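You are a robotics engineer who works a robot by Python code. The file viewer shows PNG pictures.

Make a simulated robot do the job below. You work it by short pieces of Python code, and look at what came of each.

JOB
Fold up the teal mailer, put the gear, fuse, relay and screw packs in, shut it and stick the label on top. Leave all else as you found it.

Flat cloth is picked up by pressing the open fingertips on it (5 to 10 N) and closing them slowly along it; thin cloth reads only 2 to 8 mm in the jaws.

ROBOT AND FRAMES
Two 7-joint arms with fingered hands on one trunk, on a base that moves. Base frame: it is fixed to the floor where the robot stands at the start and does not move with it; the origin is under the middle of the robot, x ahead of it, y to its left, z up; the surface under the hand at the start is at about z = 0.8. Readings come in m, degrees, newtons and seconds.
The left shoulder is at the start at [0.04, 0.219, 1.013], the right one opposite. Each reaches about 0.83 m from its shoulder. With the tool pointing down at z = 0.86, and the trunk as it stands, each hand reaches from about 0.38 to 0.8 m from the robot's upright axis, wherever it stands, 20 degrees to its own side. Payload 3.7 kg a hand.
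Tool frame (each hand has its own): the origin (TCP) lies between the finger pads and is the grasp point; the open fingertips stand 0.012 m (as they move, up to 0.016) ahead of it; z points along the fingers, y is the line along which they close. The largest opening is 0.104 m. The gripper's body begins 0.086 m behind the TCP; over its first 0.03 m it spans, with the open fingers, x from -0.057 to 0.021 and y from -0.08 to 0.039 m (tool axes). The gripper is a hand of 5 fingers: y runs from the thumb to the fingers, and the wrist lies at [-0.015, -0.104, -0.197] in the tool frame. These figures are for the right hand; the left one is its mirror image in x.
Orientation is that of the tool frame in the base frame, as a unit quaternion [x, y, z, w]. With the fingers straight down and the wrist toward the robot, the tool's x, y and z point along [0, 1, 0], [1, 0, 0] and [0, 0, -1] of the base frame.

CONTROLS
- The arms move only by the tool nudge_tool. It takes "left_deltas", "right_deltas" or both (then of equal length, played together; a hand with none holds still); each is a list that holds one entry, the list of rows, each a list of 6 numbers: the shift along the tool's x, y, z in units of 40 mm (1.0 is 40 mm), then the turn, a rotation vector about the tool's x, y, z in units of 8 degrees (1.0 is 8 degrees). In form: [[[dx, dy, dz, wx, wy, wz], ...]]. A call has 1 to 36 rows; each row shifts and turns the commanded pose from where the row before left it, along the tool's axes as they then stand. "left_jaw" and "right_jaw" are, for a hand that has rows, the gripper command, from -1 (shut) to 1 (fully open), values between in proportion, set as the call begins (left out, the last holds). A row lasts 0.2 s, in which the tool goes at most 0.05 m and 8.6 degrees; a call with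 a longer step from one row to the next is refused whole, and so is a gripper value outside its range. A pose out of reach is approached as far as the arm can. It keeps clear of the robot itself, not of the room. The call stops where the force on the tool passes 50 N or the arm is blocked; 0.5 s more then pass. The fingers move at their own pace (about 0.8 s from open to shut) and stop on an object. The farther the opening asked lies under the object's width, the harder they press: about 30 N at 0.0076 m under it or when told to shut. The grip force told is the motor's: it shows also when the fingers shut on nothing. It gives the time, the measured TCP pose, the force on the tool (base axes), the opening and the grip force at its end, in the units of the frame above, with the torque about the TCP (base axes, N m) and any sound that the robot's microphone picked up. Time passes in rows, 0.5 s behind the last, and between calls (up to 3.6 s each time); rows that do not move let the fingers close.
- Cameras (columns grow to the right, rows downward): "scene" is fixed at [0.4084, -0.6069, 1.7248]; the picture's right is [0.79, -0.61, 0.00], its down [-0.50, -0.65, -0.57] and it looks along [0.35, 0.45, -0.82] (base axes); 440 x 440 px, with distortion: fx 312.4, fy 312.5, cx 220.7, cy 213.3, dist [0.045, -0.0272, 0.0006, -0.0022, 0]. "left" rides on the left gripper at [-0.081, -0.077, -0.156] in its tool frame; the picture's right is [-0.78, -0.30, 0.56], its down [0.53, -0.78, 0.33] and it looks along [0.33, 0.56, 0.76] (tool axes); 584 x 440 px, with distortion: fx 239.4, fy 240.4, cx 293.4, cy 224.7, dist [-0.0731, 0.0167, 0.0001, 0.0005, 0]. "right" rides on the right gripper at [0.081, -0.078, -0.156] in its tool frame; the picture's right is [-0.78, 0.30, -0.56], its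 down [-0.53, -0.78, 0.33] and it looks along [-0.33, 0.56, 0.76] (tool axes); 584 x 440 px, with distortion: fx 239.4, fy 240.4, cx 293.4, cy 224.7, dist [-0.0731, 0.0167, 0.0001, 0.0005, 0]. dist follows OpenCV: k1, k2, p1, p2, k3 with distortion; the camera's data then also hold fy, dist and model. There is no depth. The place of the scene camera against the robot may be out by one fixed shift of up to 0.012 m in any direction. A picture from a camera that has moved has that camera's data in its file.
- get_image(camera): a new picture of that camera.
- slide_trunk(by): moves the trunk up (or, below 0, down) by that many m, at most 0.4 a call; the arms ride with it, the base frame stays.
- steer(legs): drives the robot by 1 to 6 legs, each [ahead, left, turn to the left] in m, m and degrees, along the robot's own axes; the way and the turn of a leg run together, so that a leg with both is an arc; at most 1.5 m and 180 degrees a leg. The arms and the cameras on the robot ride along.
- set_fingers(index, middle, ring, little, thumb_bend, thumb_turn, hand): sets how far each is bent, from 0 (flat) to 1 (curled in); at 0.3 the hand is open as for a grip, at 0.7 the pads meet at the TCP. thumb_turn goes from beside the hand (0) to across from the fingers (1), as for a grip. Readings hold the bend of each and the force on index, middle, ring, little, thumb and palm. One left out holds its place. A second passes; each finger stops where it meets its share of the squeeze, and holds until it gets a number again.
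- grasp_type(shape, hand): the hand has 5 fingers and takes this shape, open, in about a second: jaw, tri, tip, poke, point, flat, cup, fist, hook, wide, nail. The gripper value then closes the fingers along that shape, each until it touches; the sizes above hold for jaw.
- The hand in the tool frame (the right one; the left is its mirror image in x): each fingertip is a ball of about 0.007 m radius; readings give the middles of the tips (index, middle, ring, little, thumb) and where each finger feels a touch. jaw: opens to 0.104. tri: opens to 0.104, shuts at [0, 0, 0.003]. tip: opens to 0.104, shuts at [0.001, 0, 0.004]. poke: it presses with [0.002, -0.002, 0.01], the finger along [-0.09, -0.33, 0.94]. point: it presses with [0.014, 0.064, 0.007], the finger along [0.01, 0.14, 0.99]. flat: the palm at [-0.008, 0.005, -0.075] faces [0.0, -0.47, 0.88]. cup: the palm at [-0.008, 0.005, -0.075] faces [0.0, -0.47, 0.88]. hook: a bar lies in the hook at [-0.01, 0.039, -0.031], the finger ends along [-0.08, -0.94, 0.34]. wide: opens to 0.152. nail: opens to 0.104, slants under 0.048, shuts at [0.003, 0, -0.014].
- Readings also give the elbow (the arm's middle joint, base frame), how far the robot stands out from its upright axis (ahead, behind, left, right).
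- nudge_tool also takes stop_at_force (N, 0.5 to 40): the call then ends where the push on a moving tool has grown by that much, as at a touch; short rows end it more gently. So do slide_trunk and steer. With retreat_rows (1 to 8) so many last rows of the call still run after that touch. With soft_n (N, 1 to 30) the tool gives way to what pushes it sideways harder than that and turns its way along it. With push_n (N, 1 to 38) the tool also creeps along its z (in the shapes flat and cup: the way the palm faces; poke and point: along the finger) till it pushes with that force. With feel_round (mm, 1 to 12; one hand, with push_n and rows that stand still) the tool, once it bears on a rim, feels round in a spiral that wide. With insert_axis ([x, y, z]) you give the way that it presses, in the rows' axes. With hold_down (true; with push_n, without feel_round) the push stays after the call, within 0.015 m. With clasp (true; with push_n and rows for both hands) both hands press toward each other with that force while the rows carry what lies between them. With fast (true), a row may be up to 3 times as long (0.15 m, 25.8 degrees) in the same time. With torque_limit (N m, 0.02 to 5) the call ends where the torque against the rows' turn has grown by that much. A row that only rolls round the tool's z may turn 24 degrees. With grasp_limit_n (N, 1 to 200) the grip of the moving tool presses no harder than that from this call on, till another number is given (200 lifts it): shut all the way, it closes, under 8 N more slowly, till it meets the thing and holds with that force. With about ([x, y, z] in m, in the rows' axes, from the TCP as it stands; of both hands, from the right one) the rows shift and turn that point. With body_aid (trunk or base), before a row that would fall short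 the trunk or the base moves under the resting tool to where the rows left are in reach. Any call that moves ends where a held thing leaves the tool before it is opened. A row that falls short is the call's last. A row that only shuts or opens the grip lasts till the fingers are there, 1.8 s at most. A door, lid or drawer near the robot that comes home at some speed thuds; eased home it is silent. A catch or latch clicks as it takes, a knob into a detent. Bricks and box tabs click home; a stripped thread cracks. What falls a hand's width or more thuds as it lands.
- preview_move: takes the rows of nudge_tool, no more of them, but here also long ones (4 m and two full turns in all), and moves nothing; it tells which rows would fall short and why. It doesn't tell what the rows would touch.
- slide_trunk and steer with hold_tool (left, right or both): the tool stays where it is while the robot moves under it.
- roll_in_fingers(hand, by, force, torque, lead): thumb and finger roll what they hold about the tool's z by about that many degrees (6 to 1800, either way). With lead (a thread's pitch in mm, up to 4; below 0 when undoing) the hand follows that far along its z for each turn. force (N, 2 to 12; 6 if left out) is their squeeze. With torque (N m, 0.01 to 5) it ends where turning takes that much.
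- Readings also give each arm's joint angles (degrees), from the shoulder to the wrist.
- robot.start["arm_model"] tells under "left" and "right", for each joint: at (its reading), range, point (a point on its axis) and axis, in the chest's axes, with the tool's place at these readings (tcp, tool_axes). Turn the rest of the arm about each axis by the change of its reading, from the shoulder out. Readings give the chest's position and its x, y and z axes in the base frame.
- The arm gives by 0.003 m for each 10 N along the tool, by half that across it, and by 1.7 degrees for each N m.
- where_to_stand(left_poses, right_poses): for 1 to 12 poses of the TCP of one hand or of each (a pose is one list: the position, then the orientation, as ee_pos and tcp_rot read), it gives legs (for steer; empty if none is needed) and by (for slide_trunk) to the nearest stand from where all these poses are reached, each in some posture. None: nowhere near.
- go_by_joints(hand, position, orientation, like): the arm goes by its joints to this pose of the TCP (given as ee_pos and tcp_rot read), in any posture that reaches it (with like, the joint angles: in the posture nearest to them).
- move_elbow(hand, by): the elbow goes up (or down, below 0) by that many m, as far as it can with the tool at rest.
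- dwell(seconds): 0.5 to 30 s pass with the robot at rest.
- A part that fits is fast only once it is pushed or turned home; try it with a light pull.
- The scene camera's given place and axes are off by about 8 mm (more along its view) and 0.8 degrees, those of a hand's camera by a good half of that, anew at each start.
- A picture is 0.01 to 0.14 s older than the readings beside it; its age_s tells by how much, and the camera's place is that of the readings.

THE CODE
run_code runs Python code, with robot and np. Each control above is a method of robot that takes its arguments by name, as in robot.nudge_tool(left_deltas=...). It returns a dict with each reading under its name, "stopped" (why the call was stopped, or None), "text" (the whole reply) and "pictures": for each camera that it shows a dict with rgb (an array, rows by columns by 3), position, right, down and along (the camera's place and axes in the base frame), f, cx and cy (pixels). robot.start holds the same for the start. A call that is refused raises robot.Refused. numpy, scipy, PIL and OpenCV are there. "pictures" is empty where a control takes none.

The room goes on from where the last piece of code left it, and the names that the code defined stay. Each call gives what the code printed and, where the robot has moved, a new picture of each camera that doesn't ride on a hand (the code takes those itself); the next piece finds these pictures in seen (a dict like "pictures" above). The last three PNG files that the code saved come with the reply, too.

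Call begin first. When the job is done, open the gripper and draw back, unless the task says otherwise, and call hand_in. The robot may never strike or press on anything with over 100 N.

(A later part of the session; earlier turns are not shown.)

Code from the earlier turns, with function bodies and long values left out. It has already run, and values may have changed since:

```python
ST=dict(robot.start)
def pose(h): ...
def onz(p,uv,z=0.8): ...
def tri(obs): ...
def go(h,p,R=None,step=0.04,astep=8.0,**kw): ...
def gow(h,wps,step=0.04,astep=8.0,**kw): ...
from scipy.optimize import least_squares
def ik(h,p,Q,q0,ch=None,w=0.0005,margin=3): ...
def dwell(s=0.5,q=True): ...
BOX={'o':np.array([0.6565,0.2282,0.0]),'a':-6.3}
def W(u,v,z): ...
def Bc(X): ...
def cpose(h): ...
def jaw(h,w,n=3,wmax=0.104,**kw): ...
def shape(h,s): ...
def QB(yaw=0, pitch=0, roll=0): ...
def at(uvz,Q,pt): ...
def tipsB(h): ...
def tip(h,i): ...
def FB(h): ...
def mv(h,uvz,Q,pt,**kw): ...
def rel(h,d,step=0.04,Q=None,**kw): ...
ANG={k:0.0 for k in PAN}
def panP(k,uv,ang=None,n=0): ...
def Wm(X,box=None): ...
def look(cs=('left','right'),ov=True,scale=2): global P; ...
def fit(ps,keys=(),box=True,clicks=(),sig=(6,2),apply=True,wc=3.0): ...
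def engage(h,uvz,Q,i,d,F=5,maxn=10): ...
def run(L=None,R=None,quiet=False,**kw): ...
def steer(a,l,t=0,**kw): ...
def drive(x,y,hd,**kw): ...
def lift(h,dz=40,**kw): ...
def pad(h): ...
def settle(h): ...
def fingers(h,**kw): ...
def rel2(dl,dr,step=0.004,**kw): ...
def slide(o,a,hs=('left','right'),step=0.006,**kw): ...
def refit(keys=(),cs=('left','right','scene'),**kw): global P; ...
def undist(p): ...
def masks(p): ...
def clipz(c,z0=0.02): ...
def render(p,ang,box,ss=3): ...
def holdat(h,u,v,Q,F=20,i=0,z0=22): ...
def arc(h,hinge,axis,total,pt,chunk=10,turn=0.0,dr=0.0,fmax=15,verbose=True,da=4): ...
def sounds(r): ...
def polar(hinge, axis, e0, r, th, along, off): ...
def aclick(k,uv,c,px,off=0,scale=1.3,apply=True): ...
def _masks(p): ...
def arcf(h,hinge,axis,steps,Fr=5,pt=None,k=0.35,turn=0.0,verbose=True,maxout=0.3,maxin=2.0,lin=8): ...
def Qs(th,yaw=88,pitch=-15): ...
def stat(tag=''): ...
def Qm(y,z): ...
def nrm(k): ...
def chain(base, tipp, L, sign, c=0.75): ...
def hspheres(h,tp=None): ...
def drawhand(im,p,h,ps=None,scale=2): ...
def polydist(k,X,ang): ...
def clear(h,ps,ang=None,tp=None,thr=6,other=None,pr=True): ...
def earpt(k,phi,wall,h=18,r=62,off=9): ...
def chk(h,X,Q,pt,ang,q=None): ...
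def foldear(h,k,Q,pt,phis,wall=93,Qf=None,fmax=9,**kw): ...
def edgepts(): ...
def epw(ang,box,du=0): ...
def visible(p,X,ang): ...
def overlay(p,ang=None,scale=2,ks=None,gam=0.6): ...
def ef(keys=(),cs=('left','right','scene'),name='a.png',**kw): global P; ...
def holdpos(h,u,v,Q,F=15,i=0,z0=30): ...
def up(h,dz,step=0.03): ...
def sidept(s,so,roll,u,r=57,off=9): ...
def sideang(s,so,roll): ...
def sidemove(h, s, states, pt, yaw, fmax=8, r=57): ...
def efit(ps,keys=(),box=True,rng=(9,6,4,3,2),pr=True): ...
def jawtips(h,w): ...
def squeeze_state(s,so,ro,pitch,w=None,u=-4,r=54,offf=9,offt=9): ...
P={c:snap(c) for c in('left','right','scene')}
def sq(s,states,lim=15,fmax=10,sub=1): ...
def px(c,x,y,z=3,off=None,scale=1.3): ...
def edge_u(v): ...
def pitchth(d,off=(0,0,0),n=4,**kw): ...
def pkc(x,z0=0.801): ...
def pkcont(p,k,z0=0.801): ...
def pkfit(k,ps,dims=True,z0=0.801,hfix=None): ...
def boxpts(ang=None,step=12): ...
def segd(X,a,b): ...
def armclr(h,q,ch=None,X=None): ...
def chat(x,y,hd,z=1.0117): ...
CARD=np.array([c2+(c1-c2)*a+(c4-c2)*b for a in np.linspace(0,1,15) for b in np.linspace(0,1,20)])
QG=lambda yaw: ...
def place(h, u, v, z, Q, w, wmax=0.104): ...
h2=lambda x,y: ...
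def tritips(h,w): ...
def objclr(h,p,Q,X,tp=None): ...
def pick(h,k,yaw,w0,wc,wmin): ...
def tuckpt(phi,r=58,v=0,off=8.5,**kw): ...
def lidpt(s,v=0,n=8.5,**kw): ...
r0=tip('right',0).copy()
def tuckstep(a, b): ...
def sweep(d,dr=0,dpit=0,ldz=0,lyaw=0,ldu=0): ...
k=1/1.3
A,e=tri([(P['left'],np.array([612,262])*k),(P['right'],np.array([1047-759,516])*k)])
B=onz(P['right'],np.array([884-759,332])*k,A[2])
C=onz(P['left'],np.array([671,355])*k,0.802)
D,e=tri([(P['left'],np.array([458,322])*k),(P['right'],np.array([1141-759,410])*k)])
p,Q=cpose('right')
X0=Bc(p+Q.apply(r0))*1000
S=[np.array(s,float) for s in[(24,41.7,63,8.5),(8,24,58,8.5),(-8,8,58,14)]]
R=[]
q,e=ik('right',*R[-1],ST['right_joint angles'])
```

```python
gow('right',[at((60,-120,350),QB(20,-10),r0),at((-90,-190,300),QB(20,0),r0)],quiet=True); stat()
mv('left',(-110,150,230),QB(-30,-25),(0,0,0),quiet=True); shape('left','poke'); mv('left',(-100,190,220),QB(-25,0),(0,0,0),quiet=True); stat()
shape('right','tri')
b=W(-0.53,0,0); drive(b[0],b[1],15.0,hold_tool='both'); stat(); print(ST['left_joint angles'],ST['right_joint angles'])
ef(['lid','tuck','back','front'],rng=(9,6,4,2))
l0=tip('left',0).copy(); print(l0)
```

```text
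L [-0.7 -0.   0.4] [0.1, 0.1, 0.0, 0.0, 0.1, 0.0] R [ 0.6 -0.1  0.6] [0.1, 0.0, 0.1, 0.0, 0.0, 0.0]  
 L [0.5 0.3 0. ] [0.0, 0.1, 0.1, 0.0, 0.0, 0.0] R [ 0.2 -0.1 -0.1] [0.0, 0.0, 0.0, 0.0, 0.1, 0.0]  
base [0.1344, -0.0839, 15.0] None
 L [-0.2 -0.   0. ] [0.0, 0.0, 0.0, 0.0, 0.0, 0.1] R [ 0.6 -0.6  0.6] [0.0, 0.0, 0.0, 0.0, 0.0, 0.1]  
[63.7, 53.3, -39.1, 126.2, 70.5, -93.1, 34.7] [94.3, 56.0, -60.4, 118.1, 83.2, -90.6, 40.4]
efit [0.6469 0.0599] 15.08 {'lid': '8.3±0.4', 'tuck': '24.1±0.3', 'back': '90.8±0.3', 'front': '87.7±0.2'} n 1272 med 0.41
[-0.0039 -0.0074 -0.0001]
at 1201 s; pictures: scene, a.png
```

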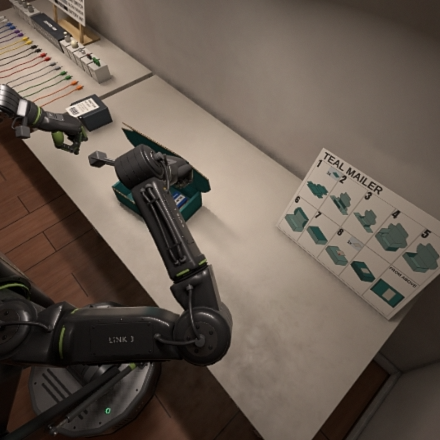

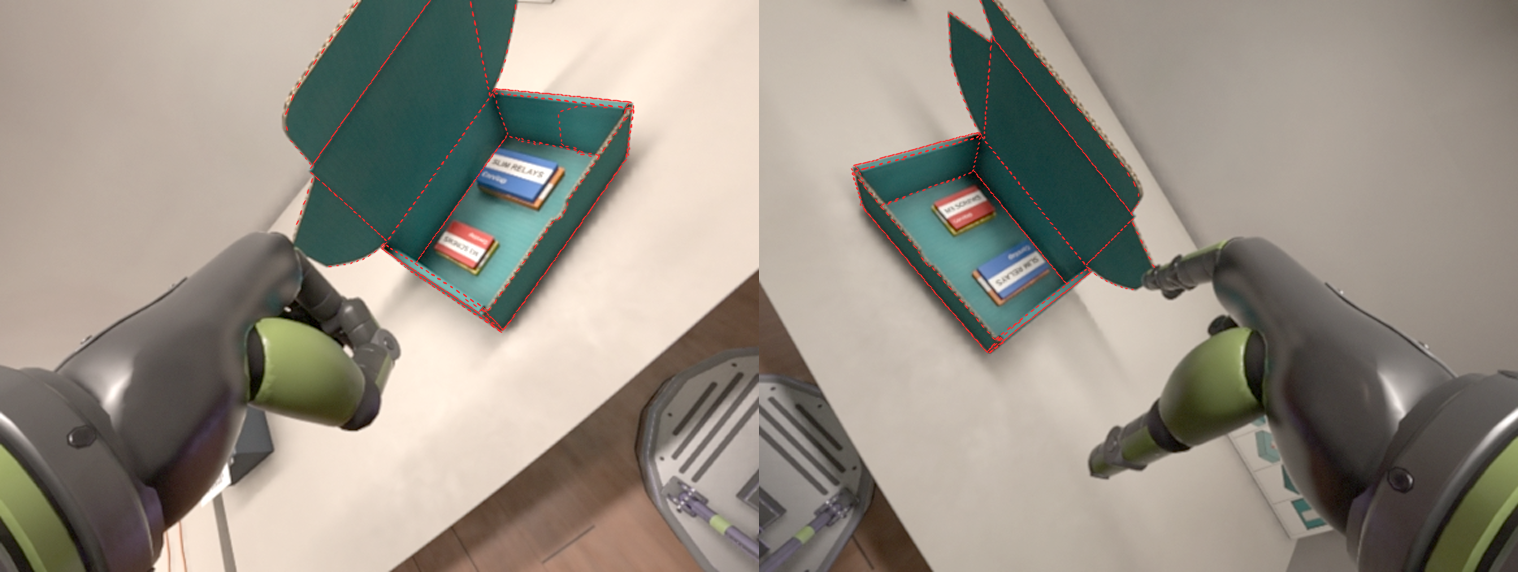

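```python
print(ST['left_fingertips'],ST['left_finger forces'])
shape('left','jaw'); dwell(0.5); shape('left','poke'); dwell(0.7); l0=tip('left',0).copy(); print(ST['left_fingertips'])
PV=np.array([0,0,0.003])
def tog(lid,phi,pit,r=55,v=-72,back=88):
    a={**ANG,'lid':lid+90-back,'tuck':phi,'back':back}   # lid given as lean from the vertical
    return at(panP('tuck',(319+r,v),a)[0],QB(0,pit),PV),a
QH=QB(-75); hL=at((-10,4,10),QH,l0)
print('L',ik('left',*hL,ST['left_joint angles'])[0].round(),clear('left',hL,pr=False))
q=ST['right_joint angles']; TT=tritips('right',0.003)
for s in[(9,24,-33),(2,42,-40),(-7,66,-47),(-15,97,-62)]:
    t,a=tog(*s); q,e=ik('right',*t,q); print(s,Bc(t[0]).round(3),q.round(),round(e,4),clear('right',t,a,TT,other=hL,pr=False),clear('left',hL,a,pr=False))
```

```text
[[-0.0039, -0.0074, -0.0001], [0.009, -0.0039, -0.0466], [0.025, -0.0073, -0.055], [0.0368, -0.0075, -0.0614], [-0.016, 0.0047, -0.0385]] [0.0, 0.0, 0.0, 0.0, 0.0, 0.1]
[[-0.0035, -0.0106, -0.0008], [0.0091, -0.0033, -0.0468], [0.0253, -0.0073, -0.0562], [0.037, -0.0086, -0.0624], [-0.0153, 0.0089, -0.0388]]
L [ 55.  17. -56.  75.  71. -68. -32.] {('index3', 'base'): 0, ('index3', 'table'): 3}
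(9, 24, -33) [ 0.028 -0.072  0.285] [ 86.  31. -74. 116.  24. -90.  75.] 0.0 {('index2', 'tuck'): 5, ('index3', 'tuck'): 0, ('middle3', 'tuck'): 0, ('thumb3', 'tuck'): 1} {('index3', 'base'): 0, ('index3', 'table'): 3}
(2, 42, -40) [ 0.039 -0.072  0.28 ] [ 84.  32. -77. 117.  13. -87.  78.] 0.0 {('index3', 'tuck'): 0, ('middle3', 'tuck'): 0, ('thumb3', 'tuck'): 1} {('index3', 'base'): 0, ('index3', 'table'): 3}
(-7, 66, -47) [ 0.055 -0.072  0.268] [ 80.  32. -81. 116.   1. -83.  82.] 0.0 {('index3', 'tuck'): 0, ('middle3', 'tuck'): 0, ('thumb3', 'tuck'): 0} {('index3', 'base'): 0, ('index3', 'table'): 3}
(-15, 97, -62) [ 0.069 -0.072  0.242] [ 73.  32. -89. 112. -25. -80.  93.] 0.0 {('index3', 'tuck'): -1, ('middle3', 'tuck'): -1, ('thumb2', 'tuck'): 5, ('thumb3', 'tuck'): 0} {('index3', 'base'): 0, ('index3', 'table'): 3}
at 1204 s; pictures: scene
```

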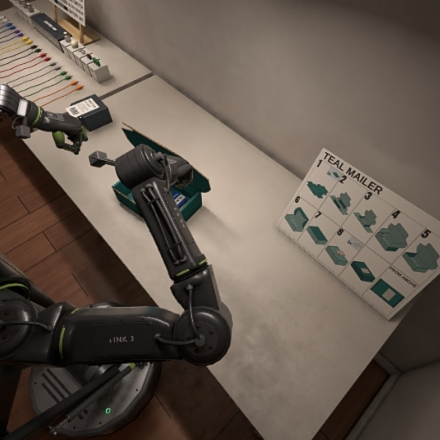

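```python
mv('left',(-30,40,130),QH,l0,quiet=True); stat(); print(tip('left',0),tip('left',4))
holdpos('left',-12,4,QH,18,z0=45)
t,a=tog(9,24,-33); tpre,_=tog(9,24,-33,r=110)
go('right',*tpre,quiet=True,right_jaw=2*0.035/0.104-1); stat()
ef(['lid','tuck','back'],rng=(6,4,2))
```

```text
L [-1.1  0.6  0. ] [0.0, 0.0, 0.0, 0.0, 0.0, 0.0] R [ 0.6  0.4 -0.6] [0.1, 0.1, 0.0, 0.0, 0.1, 0.0]  
[-0.0038 -0.0087 -0.0014] [-0.0162  0.0068 -0.0381]
hold [-10.6   5.4   9.8] [-2.8  6.4 17.5]
 L [-3.6  7.7 23.6] [22.4, 0.0, 0.1, 0.1, 0.1, 0.0] R [-0.1  0.3 -0.4] [0.0, 0.0, 0.0, 0.1, 0.0, 0.0]  
efit [0.6493 0.058 ] 15.51 {'lid': '4.2±0.4', 'tuck': '24.3±0.3', 'back': '94.1±0.3'} n 664 med 0.5
at 1215 s; pictures: scene, a.png
```

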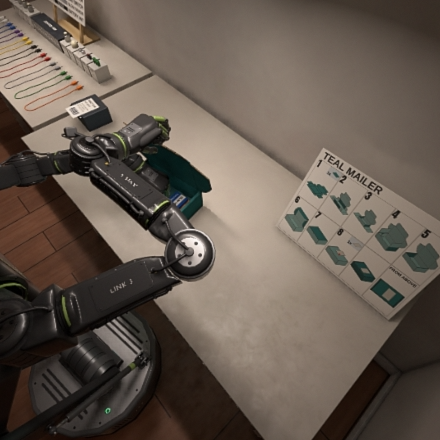

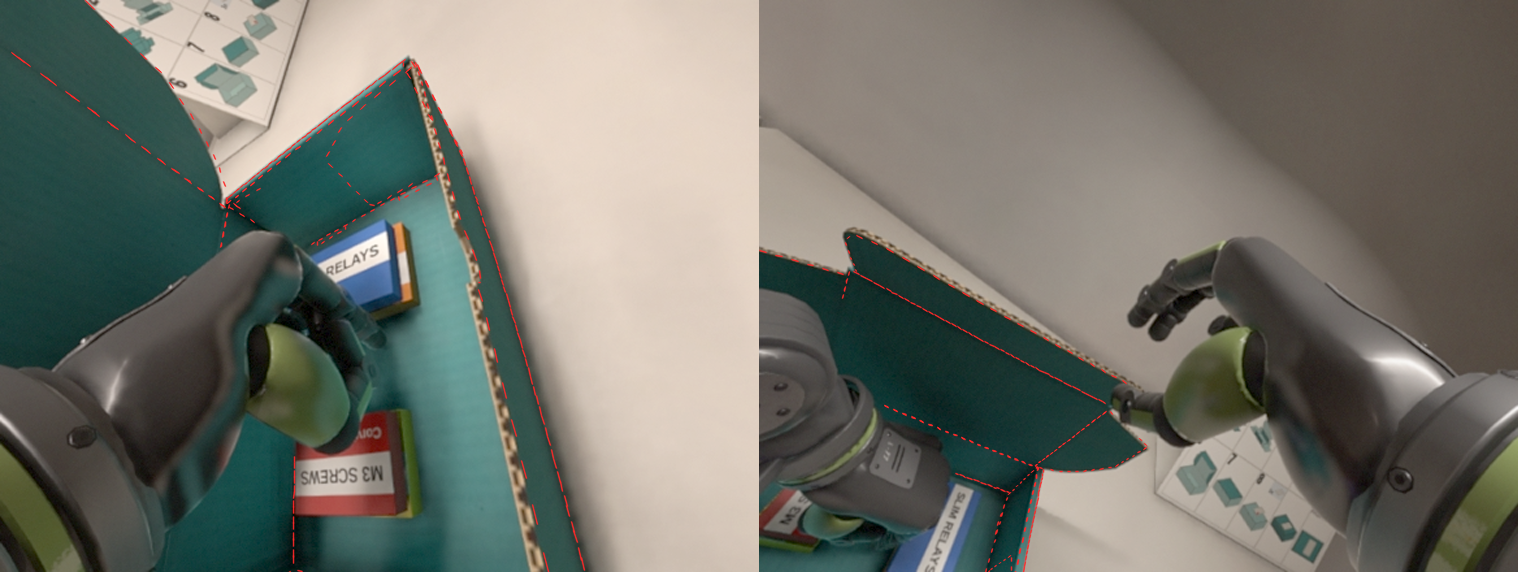

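```python
X=panP('tuck',(319+55,-72))[0]; print(X)
s=least_squares(lambda x:(Bc(tog(x[0],x[1],0)[0][0]+QB(0,0).apply(PV))*1000-X),[9,24]).x; print(s)
go('right',*at(X,QB(0,-33),PV),quiet=True,step=0.012); stat()
jaw('right',0.0,n=5,quiet=True,grasp_limit_n=25); stat(); print(ST['right_width'])
def togmove(a,b,fmax=22):
    a=np.array(a,float);b=np.array(b,float); n=max(2,int(np.ceil(abs(b[1]-a[1])/3)))
    R=[tog(*x)[0] for x in np.linspace(a,b,n+1)[1:]]
    r=run(R=R,quiet=True); stat(str(b)); print('   w',ST['right_width'],'err',(Bc(pose('right')[0])-Bc(R[-1][0])).round(4)*1000,ST['right_moment'])
    ANG.update(tog(*b)[1]); return np.linalg.norm(FB('right'))<fmax and not r['stopped']
BOXs=dict(BOX)
s0=(s[0],s[1],-33)
ok=togmove(s0,(2,42,-40))
ef(['lid','tuck','back'],box=False,rng=(12,8,6,4,2))
```

```text
[ 23.9697 -72.     282.9803]
[12.5153 16.0479]
 L [ 3.2 -3.  19.1] [18.8, 0.0, 0.1, 0.1, 0.1, 0.1] R [0.3 0.1 0. ] [0.0, 0.0, 0.0, 0.1, 0.0, 0.0]  
 L [-3.2  5.2 17.5] [16.6, 0.0, 0.1, 0.0, 0.0, 0.0] R [ 0.2 -2.6  0.2] [17.0, 9.5, 0.0, 0.1, 26.4, 0.1]  
0.0002
[  2.  42. -40.] L [-1.7  7.2 20.1] [20.7, 0.0, 0.0, 0.1, 0.0, 0.0] R [-1.2 -3.5  4.9] [15.8, 10.8, 0.0, 0.0, 25.0, 0.0]  
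   w 0.0002 err [ 0.5 -0.3  3.4] [0.03, 0.07, 0.0]
efit [0.6493 0.058 ] 15.51 {'lid': '-0.4±0.3', 'tuck': '30.9±0.3', 'back': '93.5±0.2'} n 572 med 0.56
at 1222 s; pictures: scene, a.png
```

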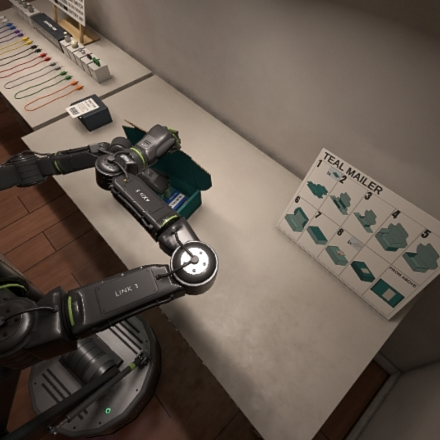

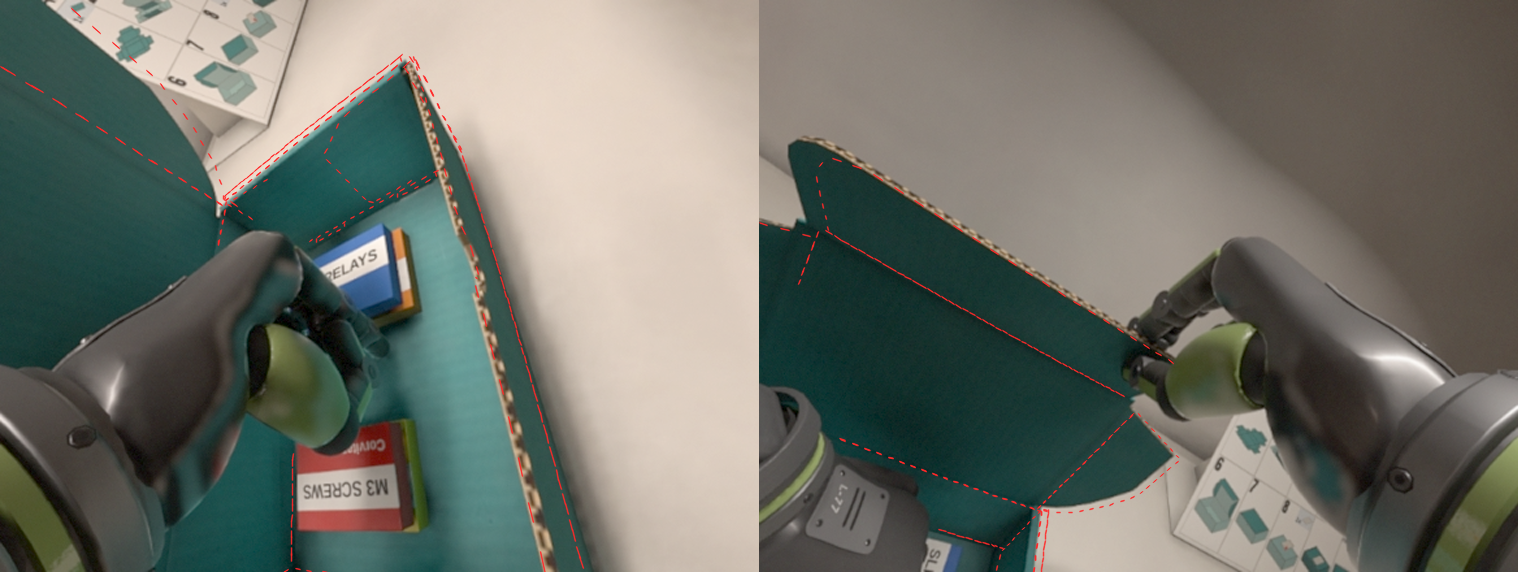

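```python
ok=togmove((2,42,-40),(-7,68,-49))
ef(['lid','tuck','back'],rng=(14,9,6,4,2)); print(tipsB('right')[[0,1,4]])
```

```text
[ -7.  68. -49.] L [ 5.2  0.  16.7] [16.9, 0.0, 0.0, 0.0, 0.0, 0.1] R [-1.5 -1.3 10.4] [17.8, 12.4, 0.0, 0.0, 23.1, 0.0]  
   w 0.0002 err [2.3 0.8 6.8] [0.08, -0.09, -0.03]
efit [0.6461 0.0642] 16.73 {'lid': '-1.8±0.3', 'tuck': '55.4±0.3', 'back': '86.9±0.2'} n 642 med 0.35
[[ 62.6 -69.  272.9]
 [ 62.  -88.4 273.1]
 [ 52.8 -79.1 266.3]]
at 1225 s; pictures: scene, a.png
```

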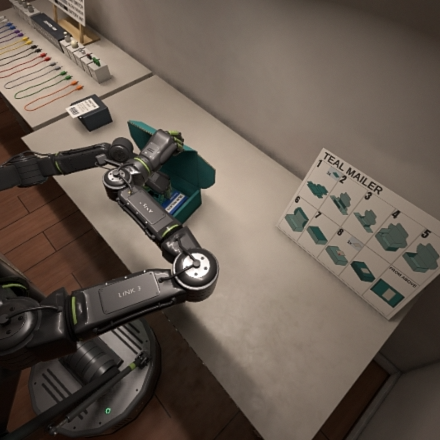

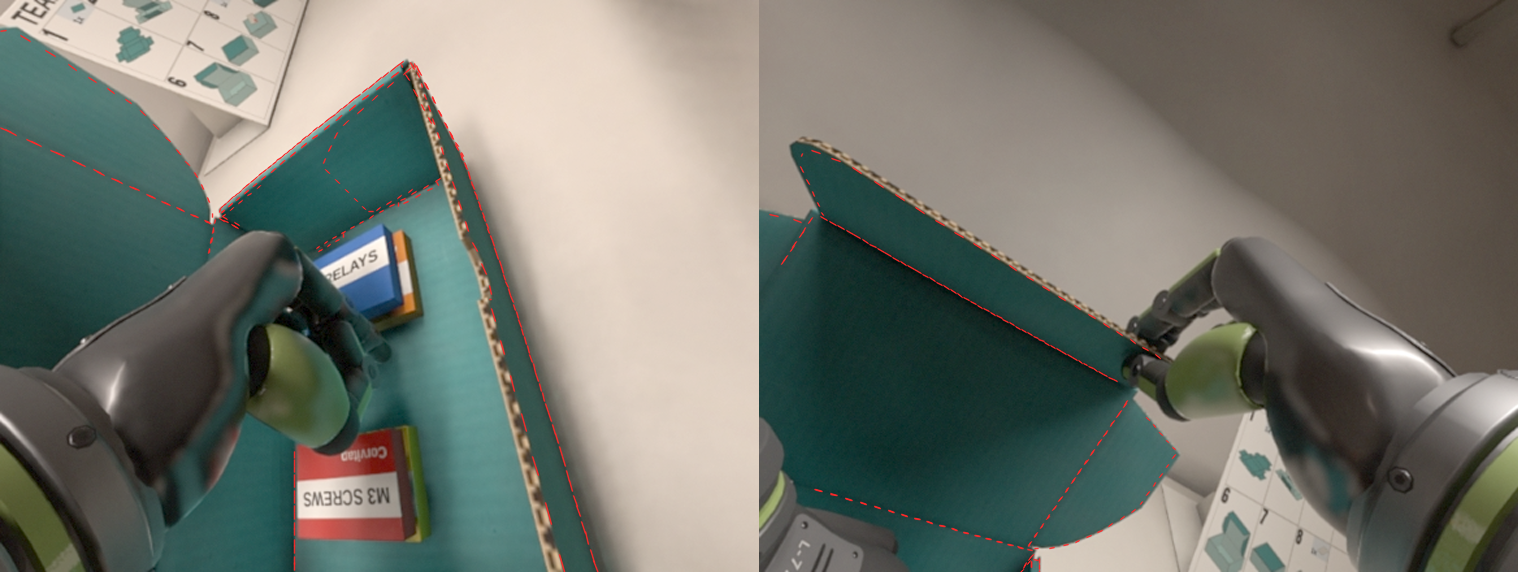

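```python
p,Q=cpose('right'); Xc=Bc(p+Q.apply(PV))*1000; print(Xc)
tog.__defaults__=(55,float(Xc[1]),87)
ok=togmove((-7,68,-49),(-11,86,-57))
if ok: ok=togmove((-11,86,-57),(-14,100,-64))
ef(['lid','tuck','back'],rng=(14,9,6,4,2)); print(tipsB('right')[[0,1,4]])
```

```text
[ 55.6915 -80.0149 263.9319]
[-11.  86. -57.] L [ 3.4  1.4 18. ] [18.3, 0.0, 0.1, 0.0, 0.0, 0.0] R [-0.6 -3.4  9.1] [19.4, 13.3, 0.0, 0.1, 24.7, 0.0]  
   w 0.0002 err [1.5 1.2 5.5] [0.09, -0.17, -0.01]
[-14. 100. -64.] L [ 2.1  2.4 18.4] [18.3, 0.0, 0.0, 0.1, 0.0, 0.0] R [-0.  -1.5  9. ] [19.3, 16.1, 0.0, 0.0, 25.8, 0.0]  
   w 0.0002 err [1.5 0.3 5.8] [0.13, -0.28, -0.04]
efit [0.6463 0.0643] 16.55 {'lid': '-8.4±0.5', 'tuck': '93.3±0.2', 'back': '85.6±0.4'} n 651 med 0.36
[[ 74.9 -69.1 246.5]
 [ 73.5 -87.5 247.9]
 [ 67.7 -78.8 236.3]]
at 1228 s; pictures: scene, a.png
```

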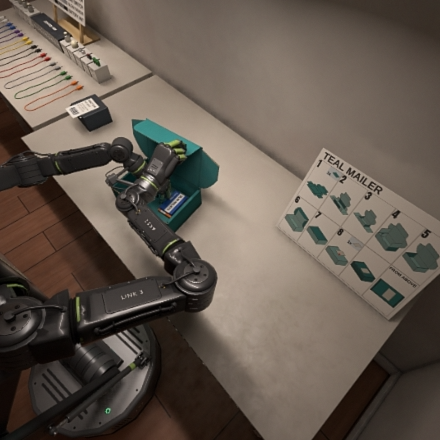

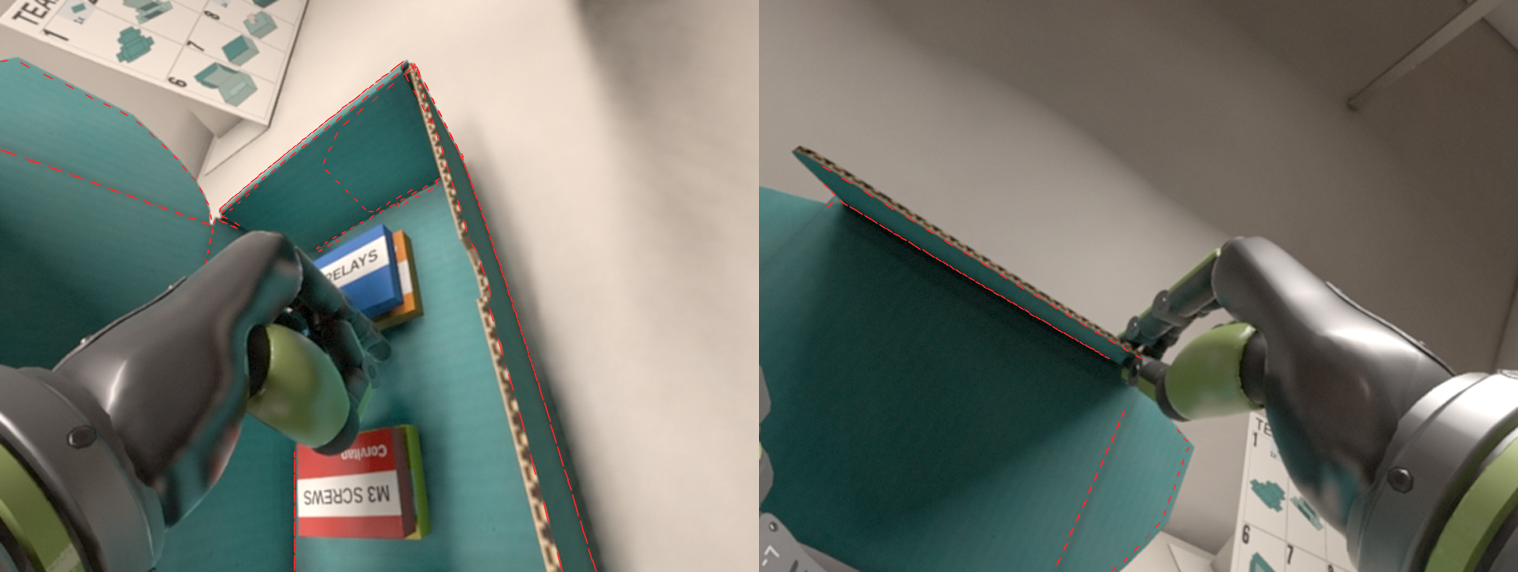

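```python
togmove((-14,100,-64),(-14,103,-65)); dwell(1.0)
togmove((-14,103,-65),(-12,74,-60))
jaw('right',0.04,n=5,quiet=True); stat()
p,Q=cpose('right'); go('right',p+Q.apply([0,0,-0.05]),Q,quiet=True,step=0.015); stat()
ANG['tuck']=70; ANG['lid']=-5
ef(['lid','tuck','back'],rng=(14,9,6,4,2))
```

```text
[-14. 103. -65.] L [ 3.   2.7 18.2] [18.5, 0.0, 0.0, 0.1, 0.0, 0.0] R [ 1.  -1.5 10.6] [20.1, 16.8, 0.0, 0.0, 26.4, 0.0]  
   w 0.0002 err [1.1 0.8 7.8] [0.14, -0.33, -0.02]
[-12.  74. -60.] L [ 2.6  3.1 18.6] [18.8, 0.0, 0.0, 0.0, 0.0, 0.1] R [ 0.6 -1.4  1.9] [15.6, 7.6, 0.1, 0.0, 22.0, 0.1]  
   w 0.0002 err [ 1.8  0.2 -0.4] [0.02, 0.0, -0.04]
 L [ 2.   1.5 19.3] [19.6, 0.0, 0.0, 0.0, 0.0, 0.0] R [ 0.1 -1.1  0.1] [0.1, 0.0, 0.0, 0.0, 0.1, 0.0]  
 L [ 2.7 -0.4 18.1] [18.3, 0.0, 0.0, 0.1, 0.0, 0.0] R [ 0.   0.  -0.1] [0.1, 0.1, 0.1, 0.1, 0.0, 0.0]  
efit [0.6457 0.0642] 16.84 {'lid': '-5.1±0.6', 'tuck': '68.4±0.3', 'back': '87.1±0.3'} n 622 med 0.46
at 1236 s; pictures: scene, a.png
```

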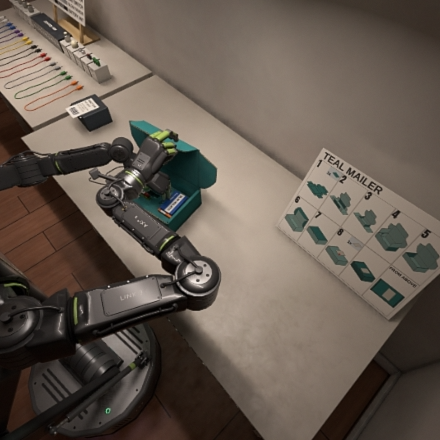

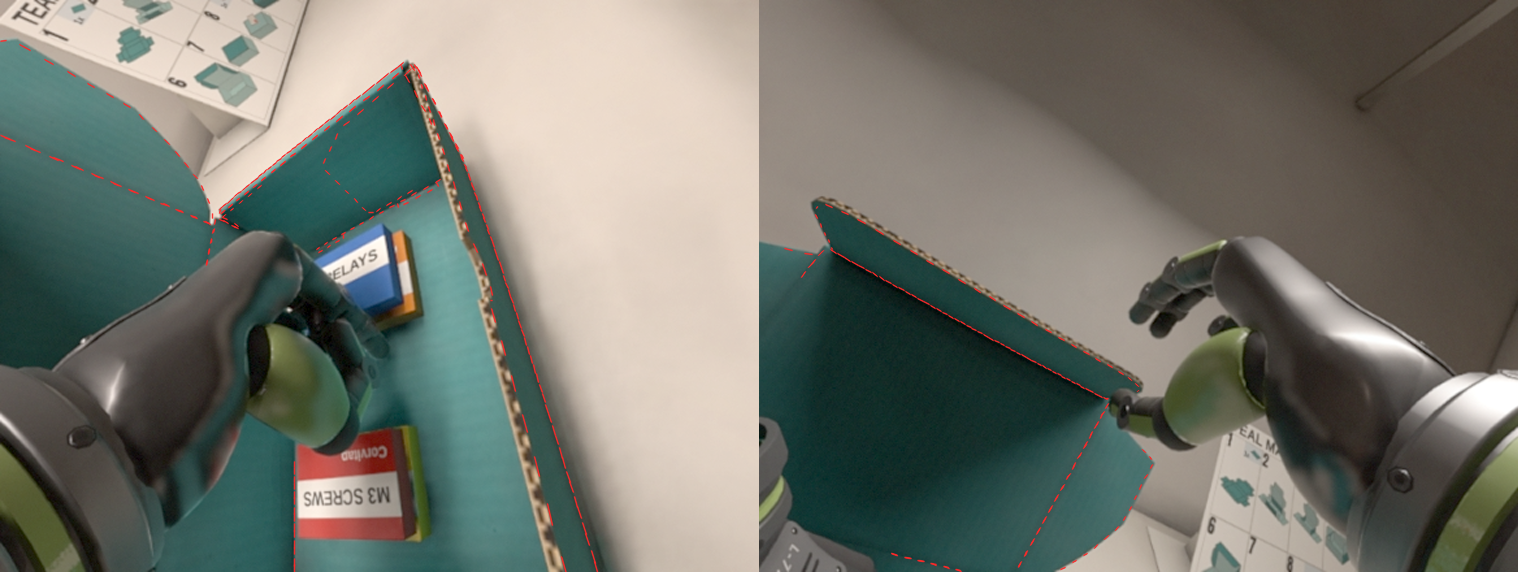

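```python
gow('right',[at((-40,-200,290),QB(20,-40),PV),at((0,-270,200),QB(60,-20),PV)],quiet=True); stat()
shape('right','point'); fingers('right',index=0,thumb_bend=1,thumb_turn=1); dwell(0.8); t0=tip('right',0).copy(); print(t0)
def flappt(s,th,sl,r,off=8.5,**kw):
    k='lfL' if s>0 else 'lfR'
    return panP(k,(160+sl,s*(115+r)),{**ANG,k:th,**kw},n=-off)[0]
q=ST['right_joint angles']
for th,sl,r,yaw in((0,46,44,92),(30,50,44,90),(60,55,45,85),(90,60,48,85),(122,64,50,85)):
    q=chk('right',flappt(-1,th,sl,r),QB(yaw,-22),t0,{**ANG,'lfR':th},q)
```

```text
L [ 0.5 -1.2 13. ] [12.5, 0.1, 0.0, 0.1, 0.1, 0.0] R [0.7 0.4 0.6] [0.0, 0.1, 0.0, 0.0, 0.0, 0.1]  
[ 0.0119  0.097  -0.0245]
[ 101. -159.  124.] [  78.   19.  -83.    8.  141.  -88. -109.] 0.0454 index2/lfR:0 index3/lfR:0
[  78. -157.  131.] [  78.   20.  -84.    8.  143.  -91. -108.] 0.025 index3/lfR:0
[  59. -145.  139.] [ 77.  28. -84.  24. 144. -85. -99.] 0.0 index3/lfR:0
[  47. -124.  145.] [ 77.  34. -84.  41. 144. -77. -93.] 0.0 index3/lfR:0
[ 48. -96. 149.] [ 77.  33. -84.  45. 143. -73. -90.] 0.0 index3/lfR:0
at 1243 s; pictures: scene
```

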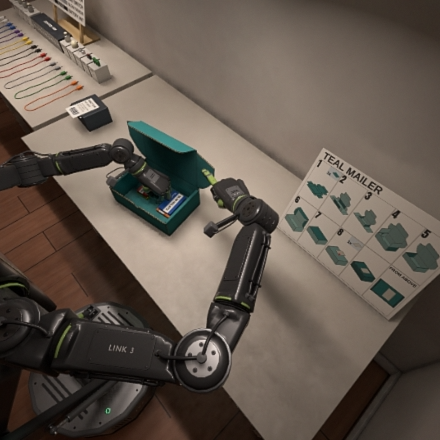

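```python
q=ST['right_joint angles']
for th,sl,r,yaw,off in((0,48,46,76,16),(0,48,46,76,11),(30,52,46,76,8.5),(60,56,46,76,8.5),(90,60,48,76,8.5),(122,64,50,76,8.5)):
    q=chk('right',flappt(-1,th,sl,r,off),QB(yaw,-18),t0,{**ANG,'lfR':th},q); print('   arm',round(armclr('right',q,X=CARD)[0],3))
```

```text
[ 108. -161.  125.] [ 79.  20. -84.   8. 141. -84. -99.] 0.0041 
   arm 0.123
[ 103. -161.  125.] [ 79.  20. -84.   8. 142. -85. -99.] 0.0009 index2/lfR:-2 index3/lfR:-2
   arm 0.123
[  78. -159.  133.] [ 77.  37. -85.  40. 141. -72. -89.] 0.0 index3/lfR:0
   arm 0.147
[  58. -145.  140.] [ 77.  42. -85.  53. 140. -66. -84.] 0.0 index3/lfR:0
   arm 0.17
[  47. -124.  145.] [ 78.  44. -86.  62. 139. -61. -79.] 0.0 index3/lfR:0
   arm 0.191
[ 48. -96. 149.] [ 79.  43. -87.  64. 138. -58. -76.] 0.0 index3/lfR:0
   arm 0.202
at 1243 s; pictures: none, as the robot has not moved
```

```python
rel('left',(0,0,-1.8),quiet=True)
gow('right',[at((95,-215,128),QB(70,-18),t0),at((116,-200,126),QB(70,-18),t0),at(flappt(-1,0,48,46,17),QB(70,-18),t0)],quiet=True,step=0.02); stat(); print(tipsB('right')[0],ST['right_joint angles'])
def flapmove(h,s,states,pt,pit=-18,fmax=12,**kw):
    # th, sl, r, yaw, off
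    for a,b in zip(states[:-1],states[1:]):
        a=np.array(a,float);b=np.array(b,float); n=max(2,int(np.ceil(abs(b[0]-a[0])/4)))
        path=[at(flappt(s,x[0],x[1],x[2],x[4],**kw),QB(x[3],pit),pt) for x in np.linspace(a,b,n+1)[1:]]
        run(**{'L' if h=='left' else 'R':path},quiet=True); stat(str(b[0])); err=np.linalg.norm(pose(h)[0]-path[-1][0])
        if np.linalg.norm(FB(h))>fmax or ST['stopped'] or err>0.012: print('ABORT',err); return False
    return True
AF={'lid':ANG['lid'],'back':ANG['back']}
ok=flapmove('right',-1,[(0,48,46,70,17),(22,50,46,74,9),(45,54,46,76,8.5)],t0,**AF)
ANG['lfR']=30; ANG['lid']+=4; ef(['lid','lfR'],rng=(16,10,6,4,2))
```

```text
L [-0.5 -0.9 14.6] [14.7, 0.0, 0.0, 0.0, 0.0, 0.0] R [ 0.8 -0.  -0.3] [0.1, 0.0, 0.0, 0.1, 0.1, 0.0]  
[ 115.4 -201.5  123.6] [77.3, 24.6, -75.6, 8.8, 134.9, -82.6, -97.1]
22.0 L [ 1.  -0.8 13.9] [14.4, 0.1, 0.0, 0.0, 0.0, 0.1] R [ 1.6  0.9 -0.8] [0.8, 0.0, 0.1, 0.1, 0.0, 0.0]  
45.0 L [-0.2 -0.7 15.1] [14.9, 0.0, 0.1, 0.0, 0.1, 0.0] R [3.3 0.5 0.9] [2.3, 0.0, 0.1, 0.1, 0.0, 0.0]  
efit [0.6415 0.0686] 16.78 {'lid': '6.4±0.2', 'lfR': '27.2±0.5'} n 999 med 0.5
at 1250 s; pictures: scene, a.png
```

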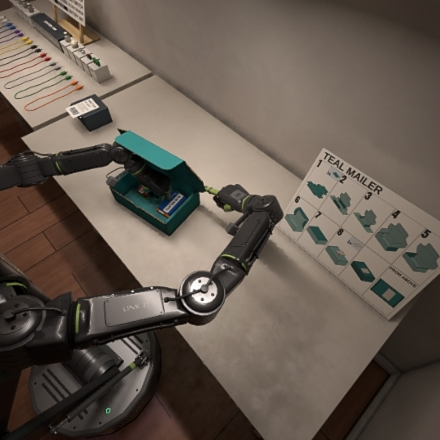

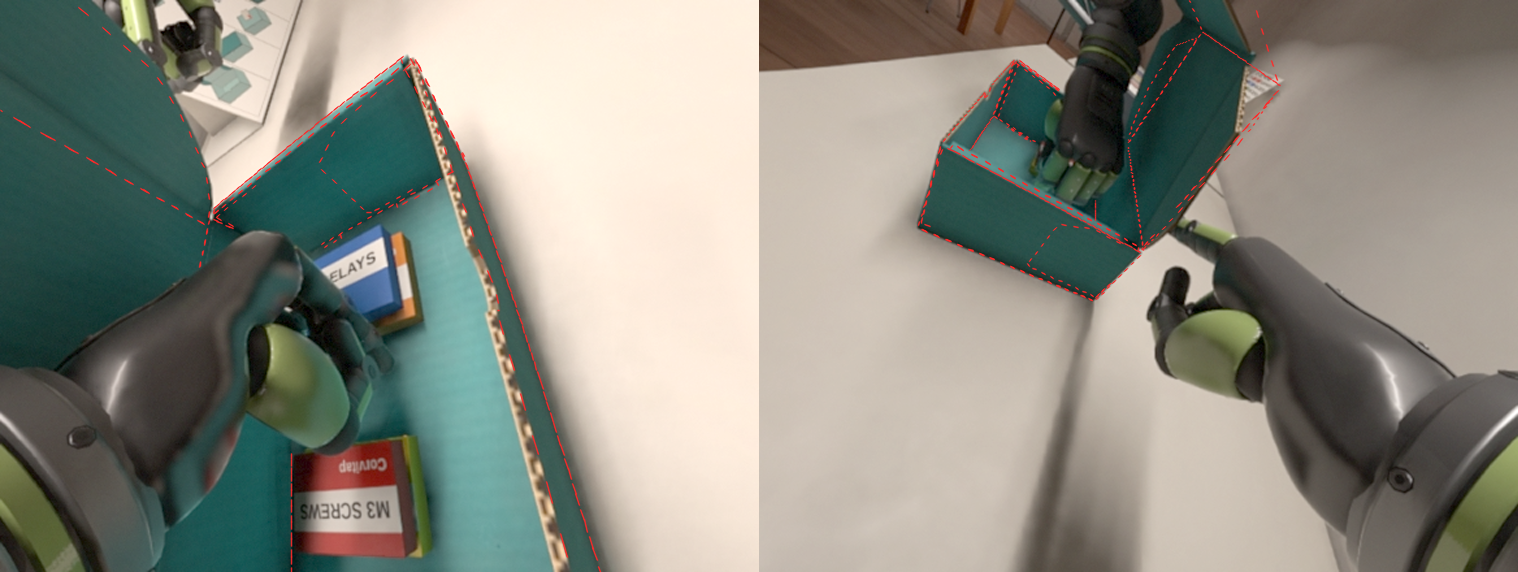

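```python
def flapstate(h,s,pt,x0=(40,55,46),**kw):
    p,Q=cpose(h); X=Bc(p+Q.apply(pt))*1000
    return least_squares(lambda x:flappt(s,x[0],x[1],x[2],**kw)-X,x0).x
AF={'lid':ANG['lid'],'back':ANG['back']}
x=flapstate('right',-1,t0,**AF); print(x,tipsB('right')[0])
ok=flapmove('right',-1,[(x[0],x[1],x[2],76,8.5),(65,58,45,76,8.5),(97,62,46,76,8.5)],t0,**AF)
ANG['lfR']=88; ef(['lid','lfR'],rng=(16,10,6,4,2)); print(flapstate('right',-1,t0,(90,60,46)))
```

```text
[26.3465 58.0319 44.7746] [  63.  -160.8  132.2]
65.0 L [-0.7  0.3 15.1] [15.0, 0.0, 0.1, 0.0, 0.1, 0.1] R [ 5.  -3.7 -0.8] [5.7, 0.1, 0.0, 0.0, 0.1, 0.0]  
97.0 L [-3.1  4.9 14.1] [13.3, 0.4, 0.0, 0.0, 0.0, 0.1] R [ 5.4 -8.7  6.1] [11.5, 0.0, 0.1, 0.0, 0.1, 0.0]  
efit [0.6335 0.0763] 15.15 {'lid': '5.3±0.3', 'lfR': '84.4±1.0'} n 896 med 0.5
[85.9332 60.6679 39.5404]
at 1255 s; pictures: scene, a.png
```

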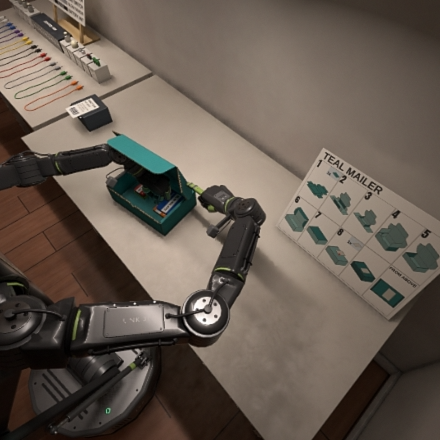

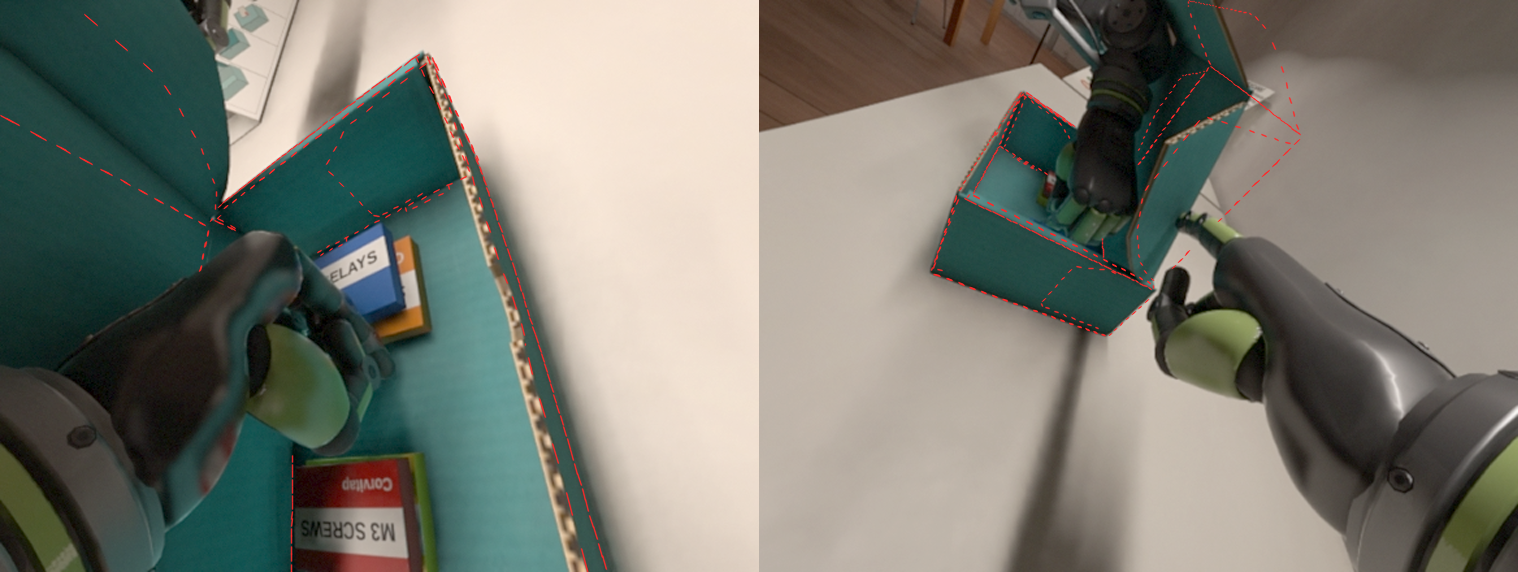

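```python
ANG['lid']=22; ANG['lfR']=70
ef(['lid','lfR','back','tuck'],rng=(16,10,6,4,2)); print(flapstate('right',-1,t0,(70,60,30)),tipsB('right')[0],tipsB('left')[0]); clear('left',pose('left'))
look(('right',),ov=False)
```

```text
efit [0.6334 0.0763] 15.09 {'lid': '13.4±0.5', 'lfR': '50.3±0.4', 'back': '93.1±0.3', 'tuck': '57.3±0.8'} n 995 med 0.48
[80.1171 65.9652 16.7151] [  50.2 -135.5  146.4] [-3.5 -9.  10.5]
  clr l index3/base:1 palm/lid:6 wrist/lid:-4 wrist/tuck:-13 wrist/lfL:6 index3/table:4
at 1255 s; pictures: a.png, right.png
```

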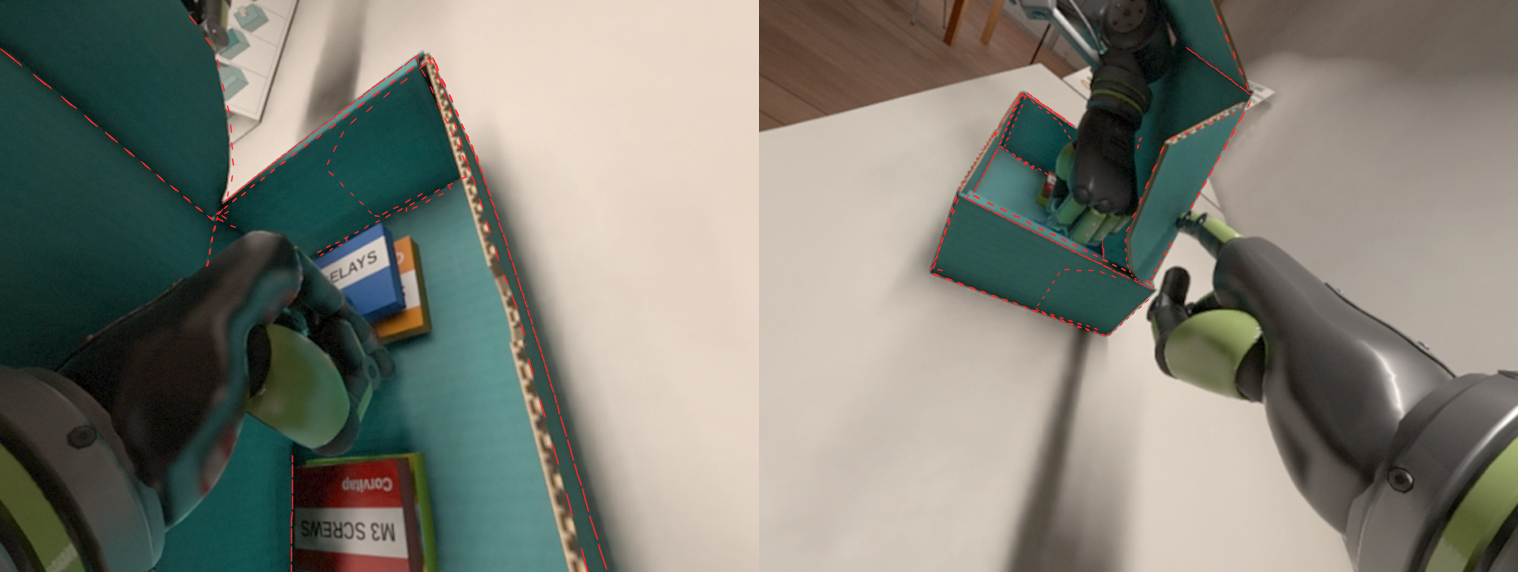

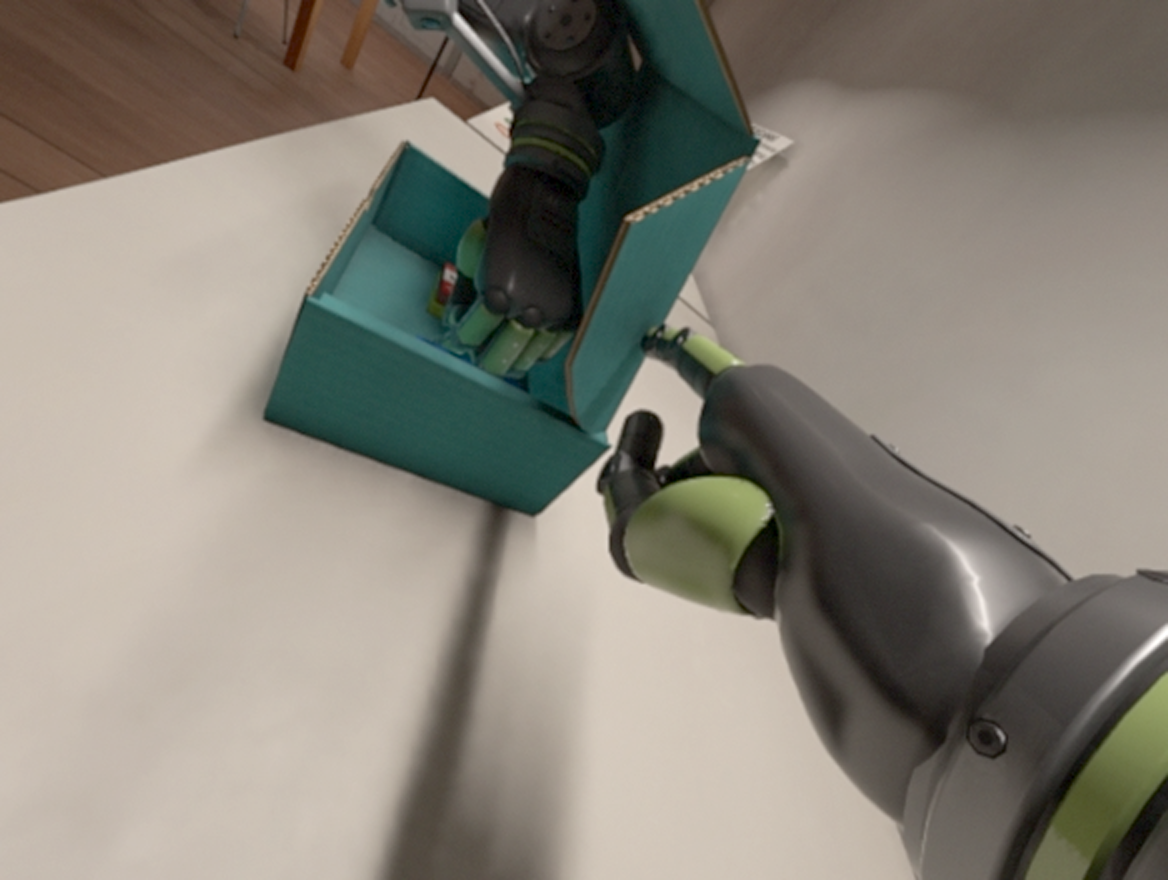

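```python
gow('right',[at((68,-158,146),QB(76,-18),t0),at((92,-190,146),QB(72,-18),t0)],quiet=True,step=0.007); stat()
rel('left',(0,0,12),step=0.004,quiet=True); stat()
ANG['lid']=8; ANG['lfR']=25; ANG['tuck']=66; ANG['back']=90
ef(['lid','lfR','tuck'],rng=(16,10,6,4,2))
holdpos('left',-25,10,QH,24,z0=22)
ef(['lid','lfR','tuck','back'],rng=(6,4,2)); clear('left',pose('left'),thr=20)
```

```text
L [-3.5  4.5 13.3] [13.2, 0.3, 0.1, 0.0, 0.1, 0.0] R [-0.2 -0.  -0.1] [0.1, 0.0, 0.0, 0.1, 0.0, 0.0]  
 L [-0.   1.4  1.8] [3.2, 0.0, 0.0, 0.0, 0.0, 0.1] R [ 0.2 -0.3 -0.1] [0.1, 0.0, 0.0, 0.1, 0.0, 0.0]  
efit [0.6377 0.0716] 15.94 {'lid': '5.4±0.1', 'lfR': '26.9±0.3', 'tuck': '87.6±1.4'} n 1127 med 0.5
hold [-20.8   6.5   9.9] [-2.1  3.2 25.1]
efit [0.6378 0.0714] 15.49 {'lid': '2.2±0.4', 'lfR': '25.3±0.3', 'tuck': '90.5±1.1', 'back': '91.5±0.2'} n 1205 med 0.49
  clr l index2/base:17 index3/base:0 wrist/tuck:-6 index3/table:3
at 1265 s; pictures: scene, a.png
```

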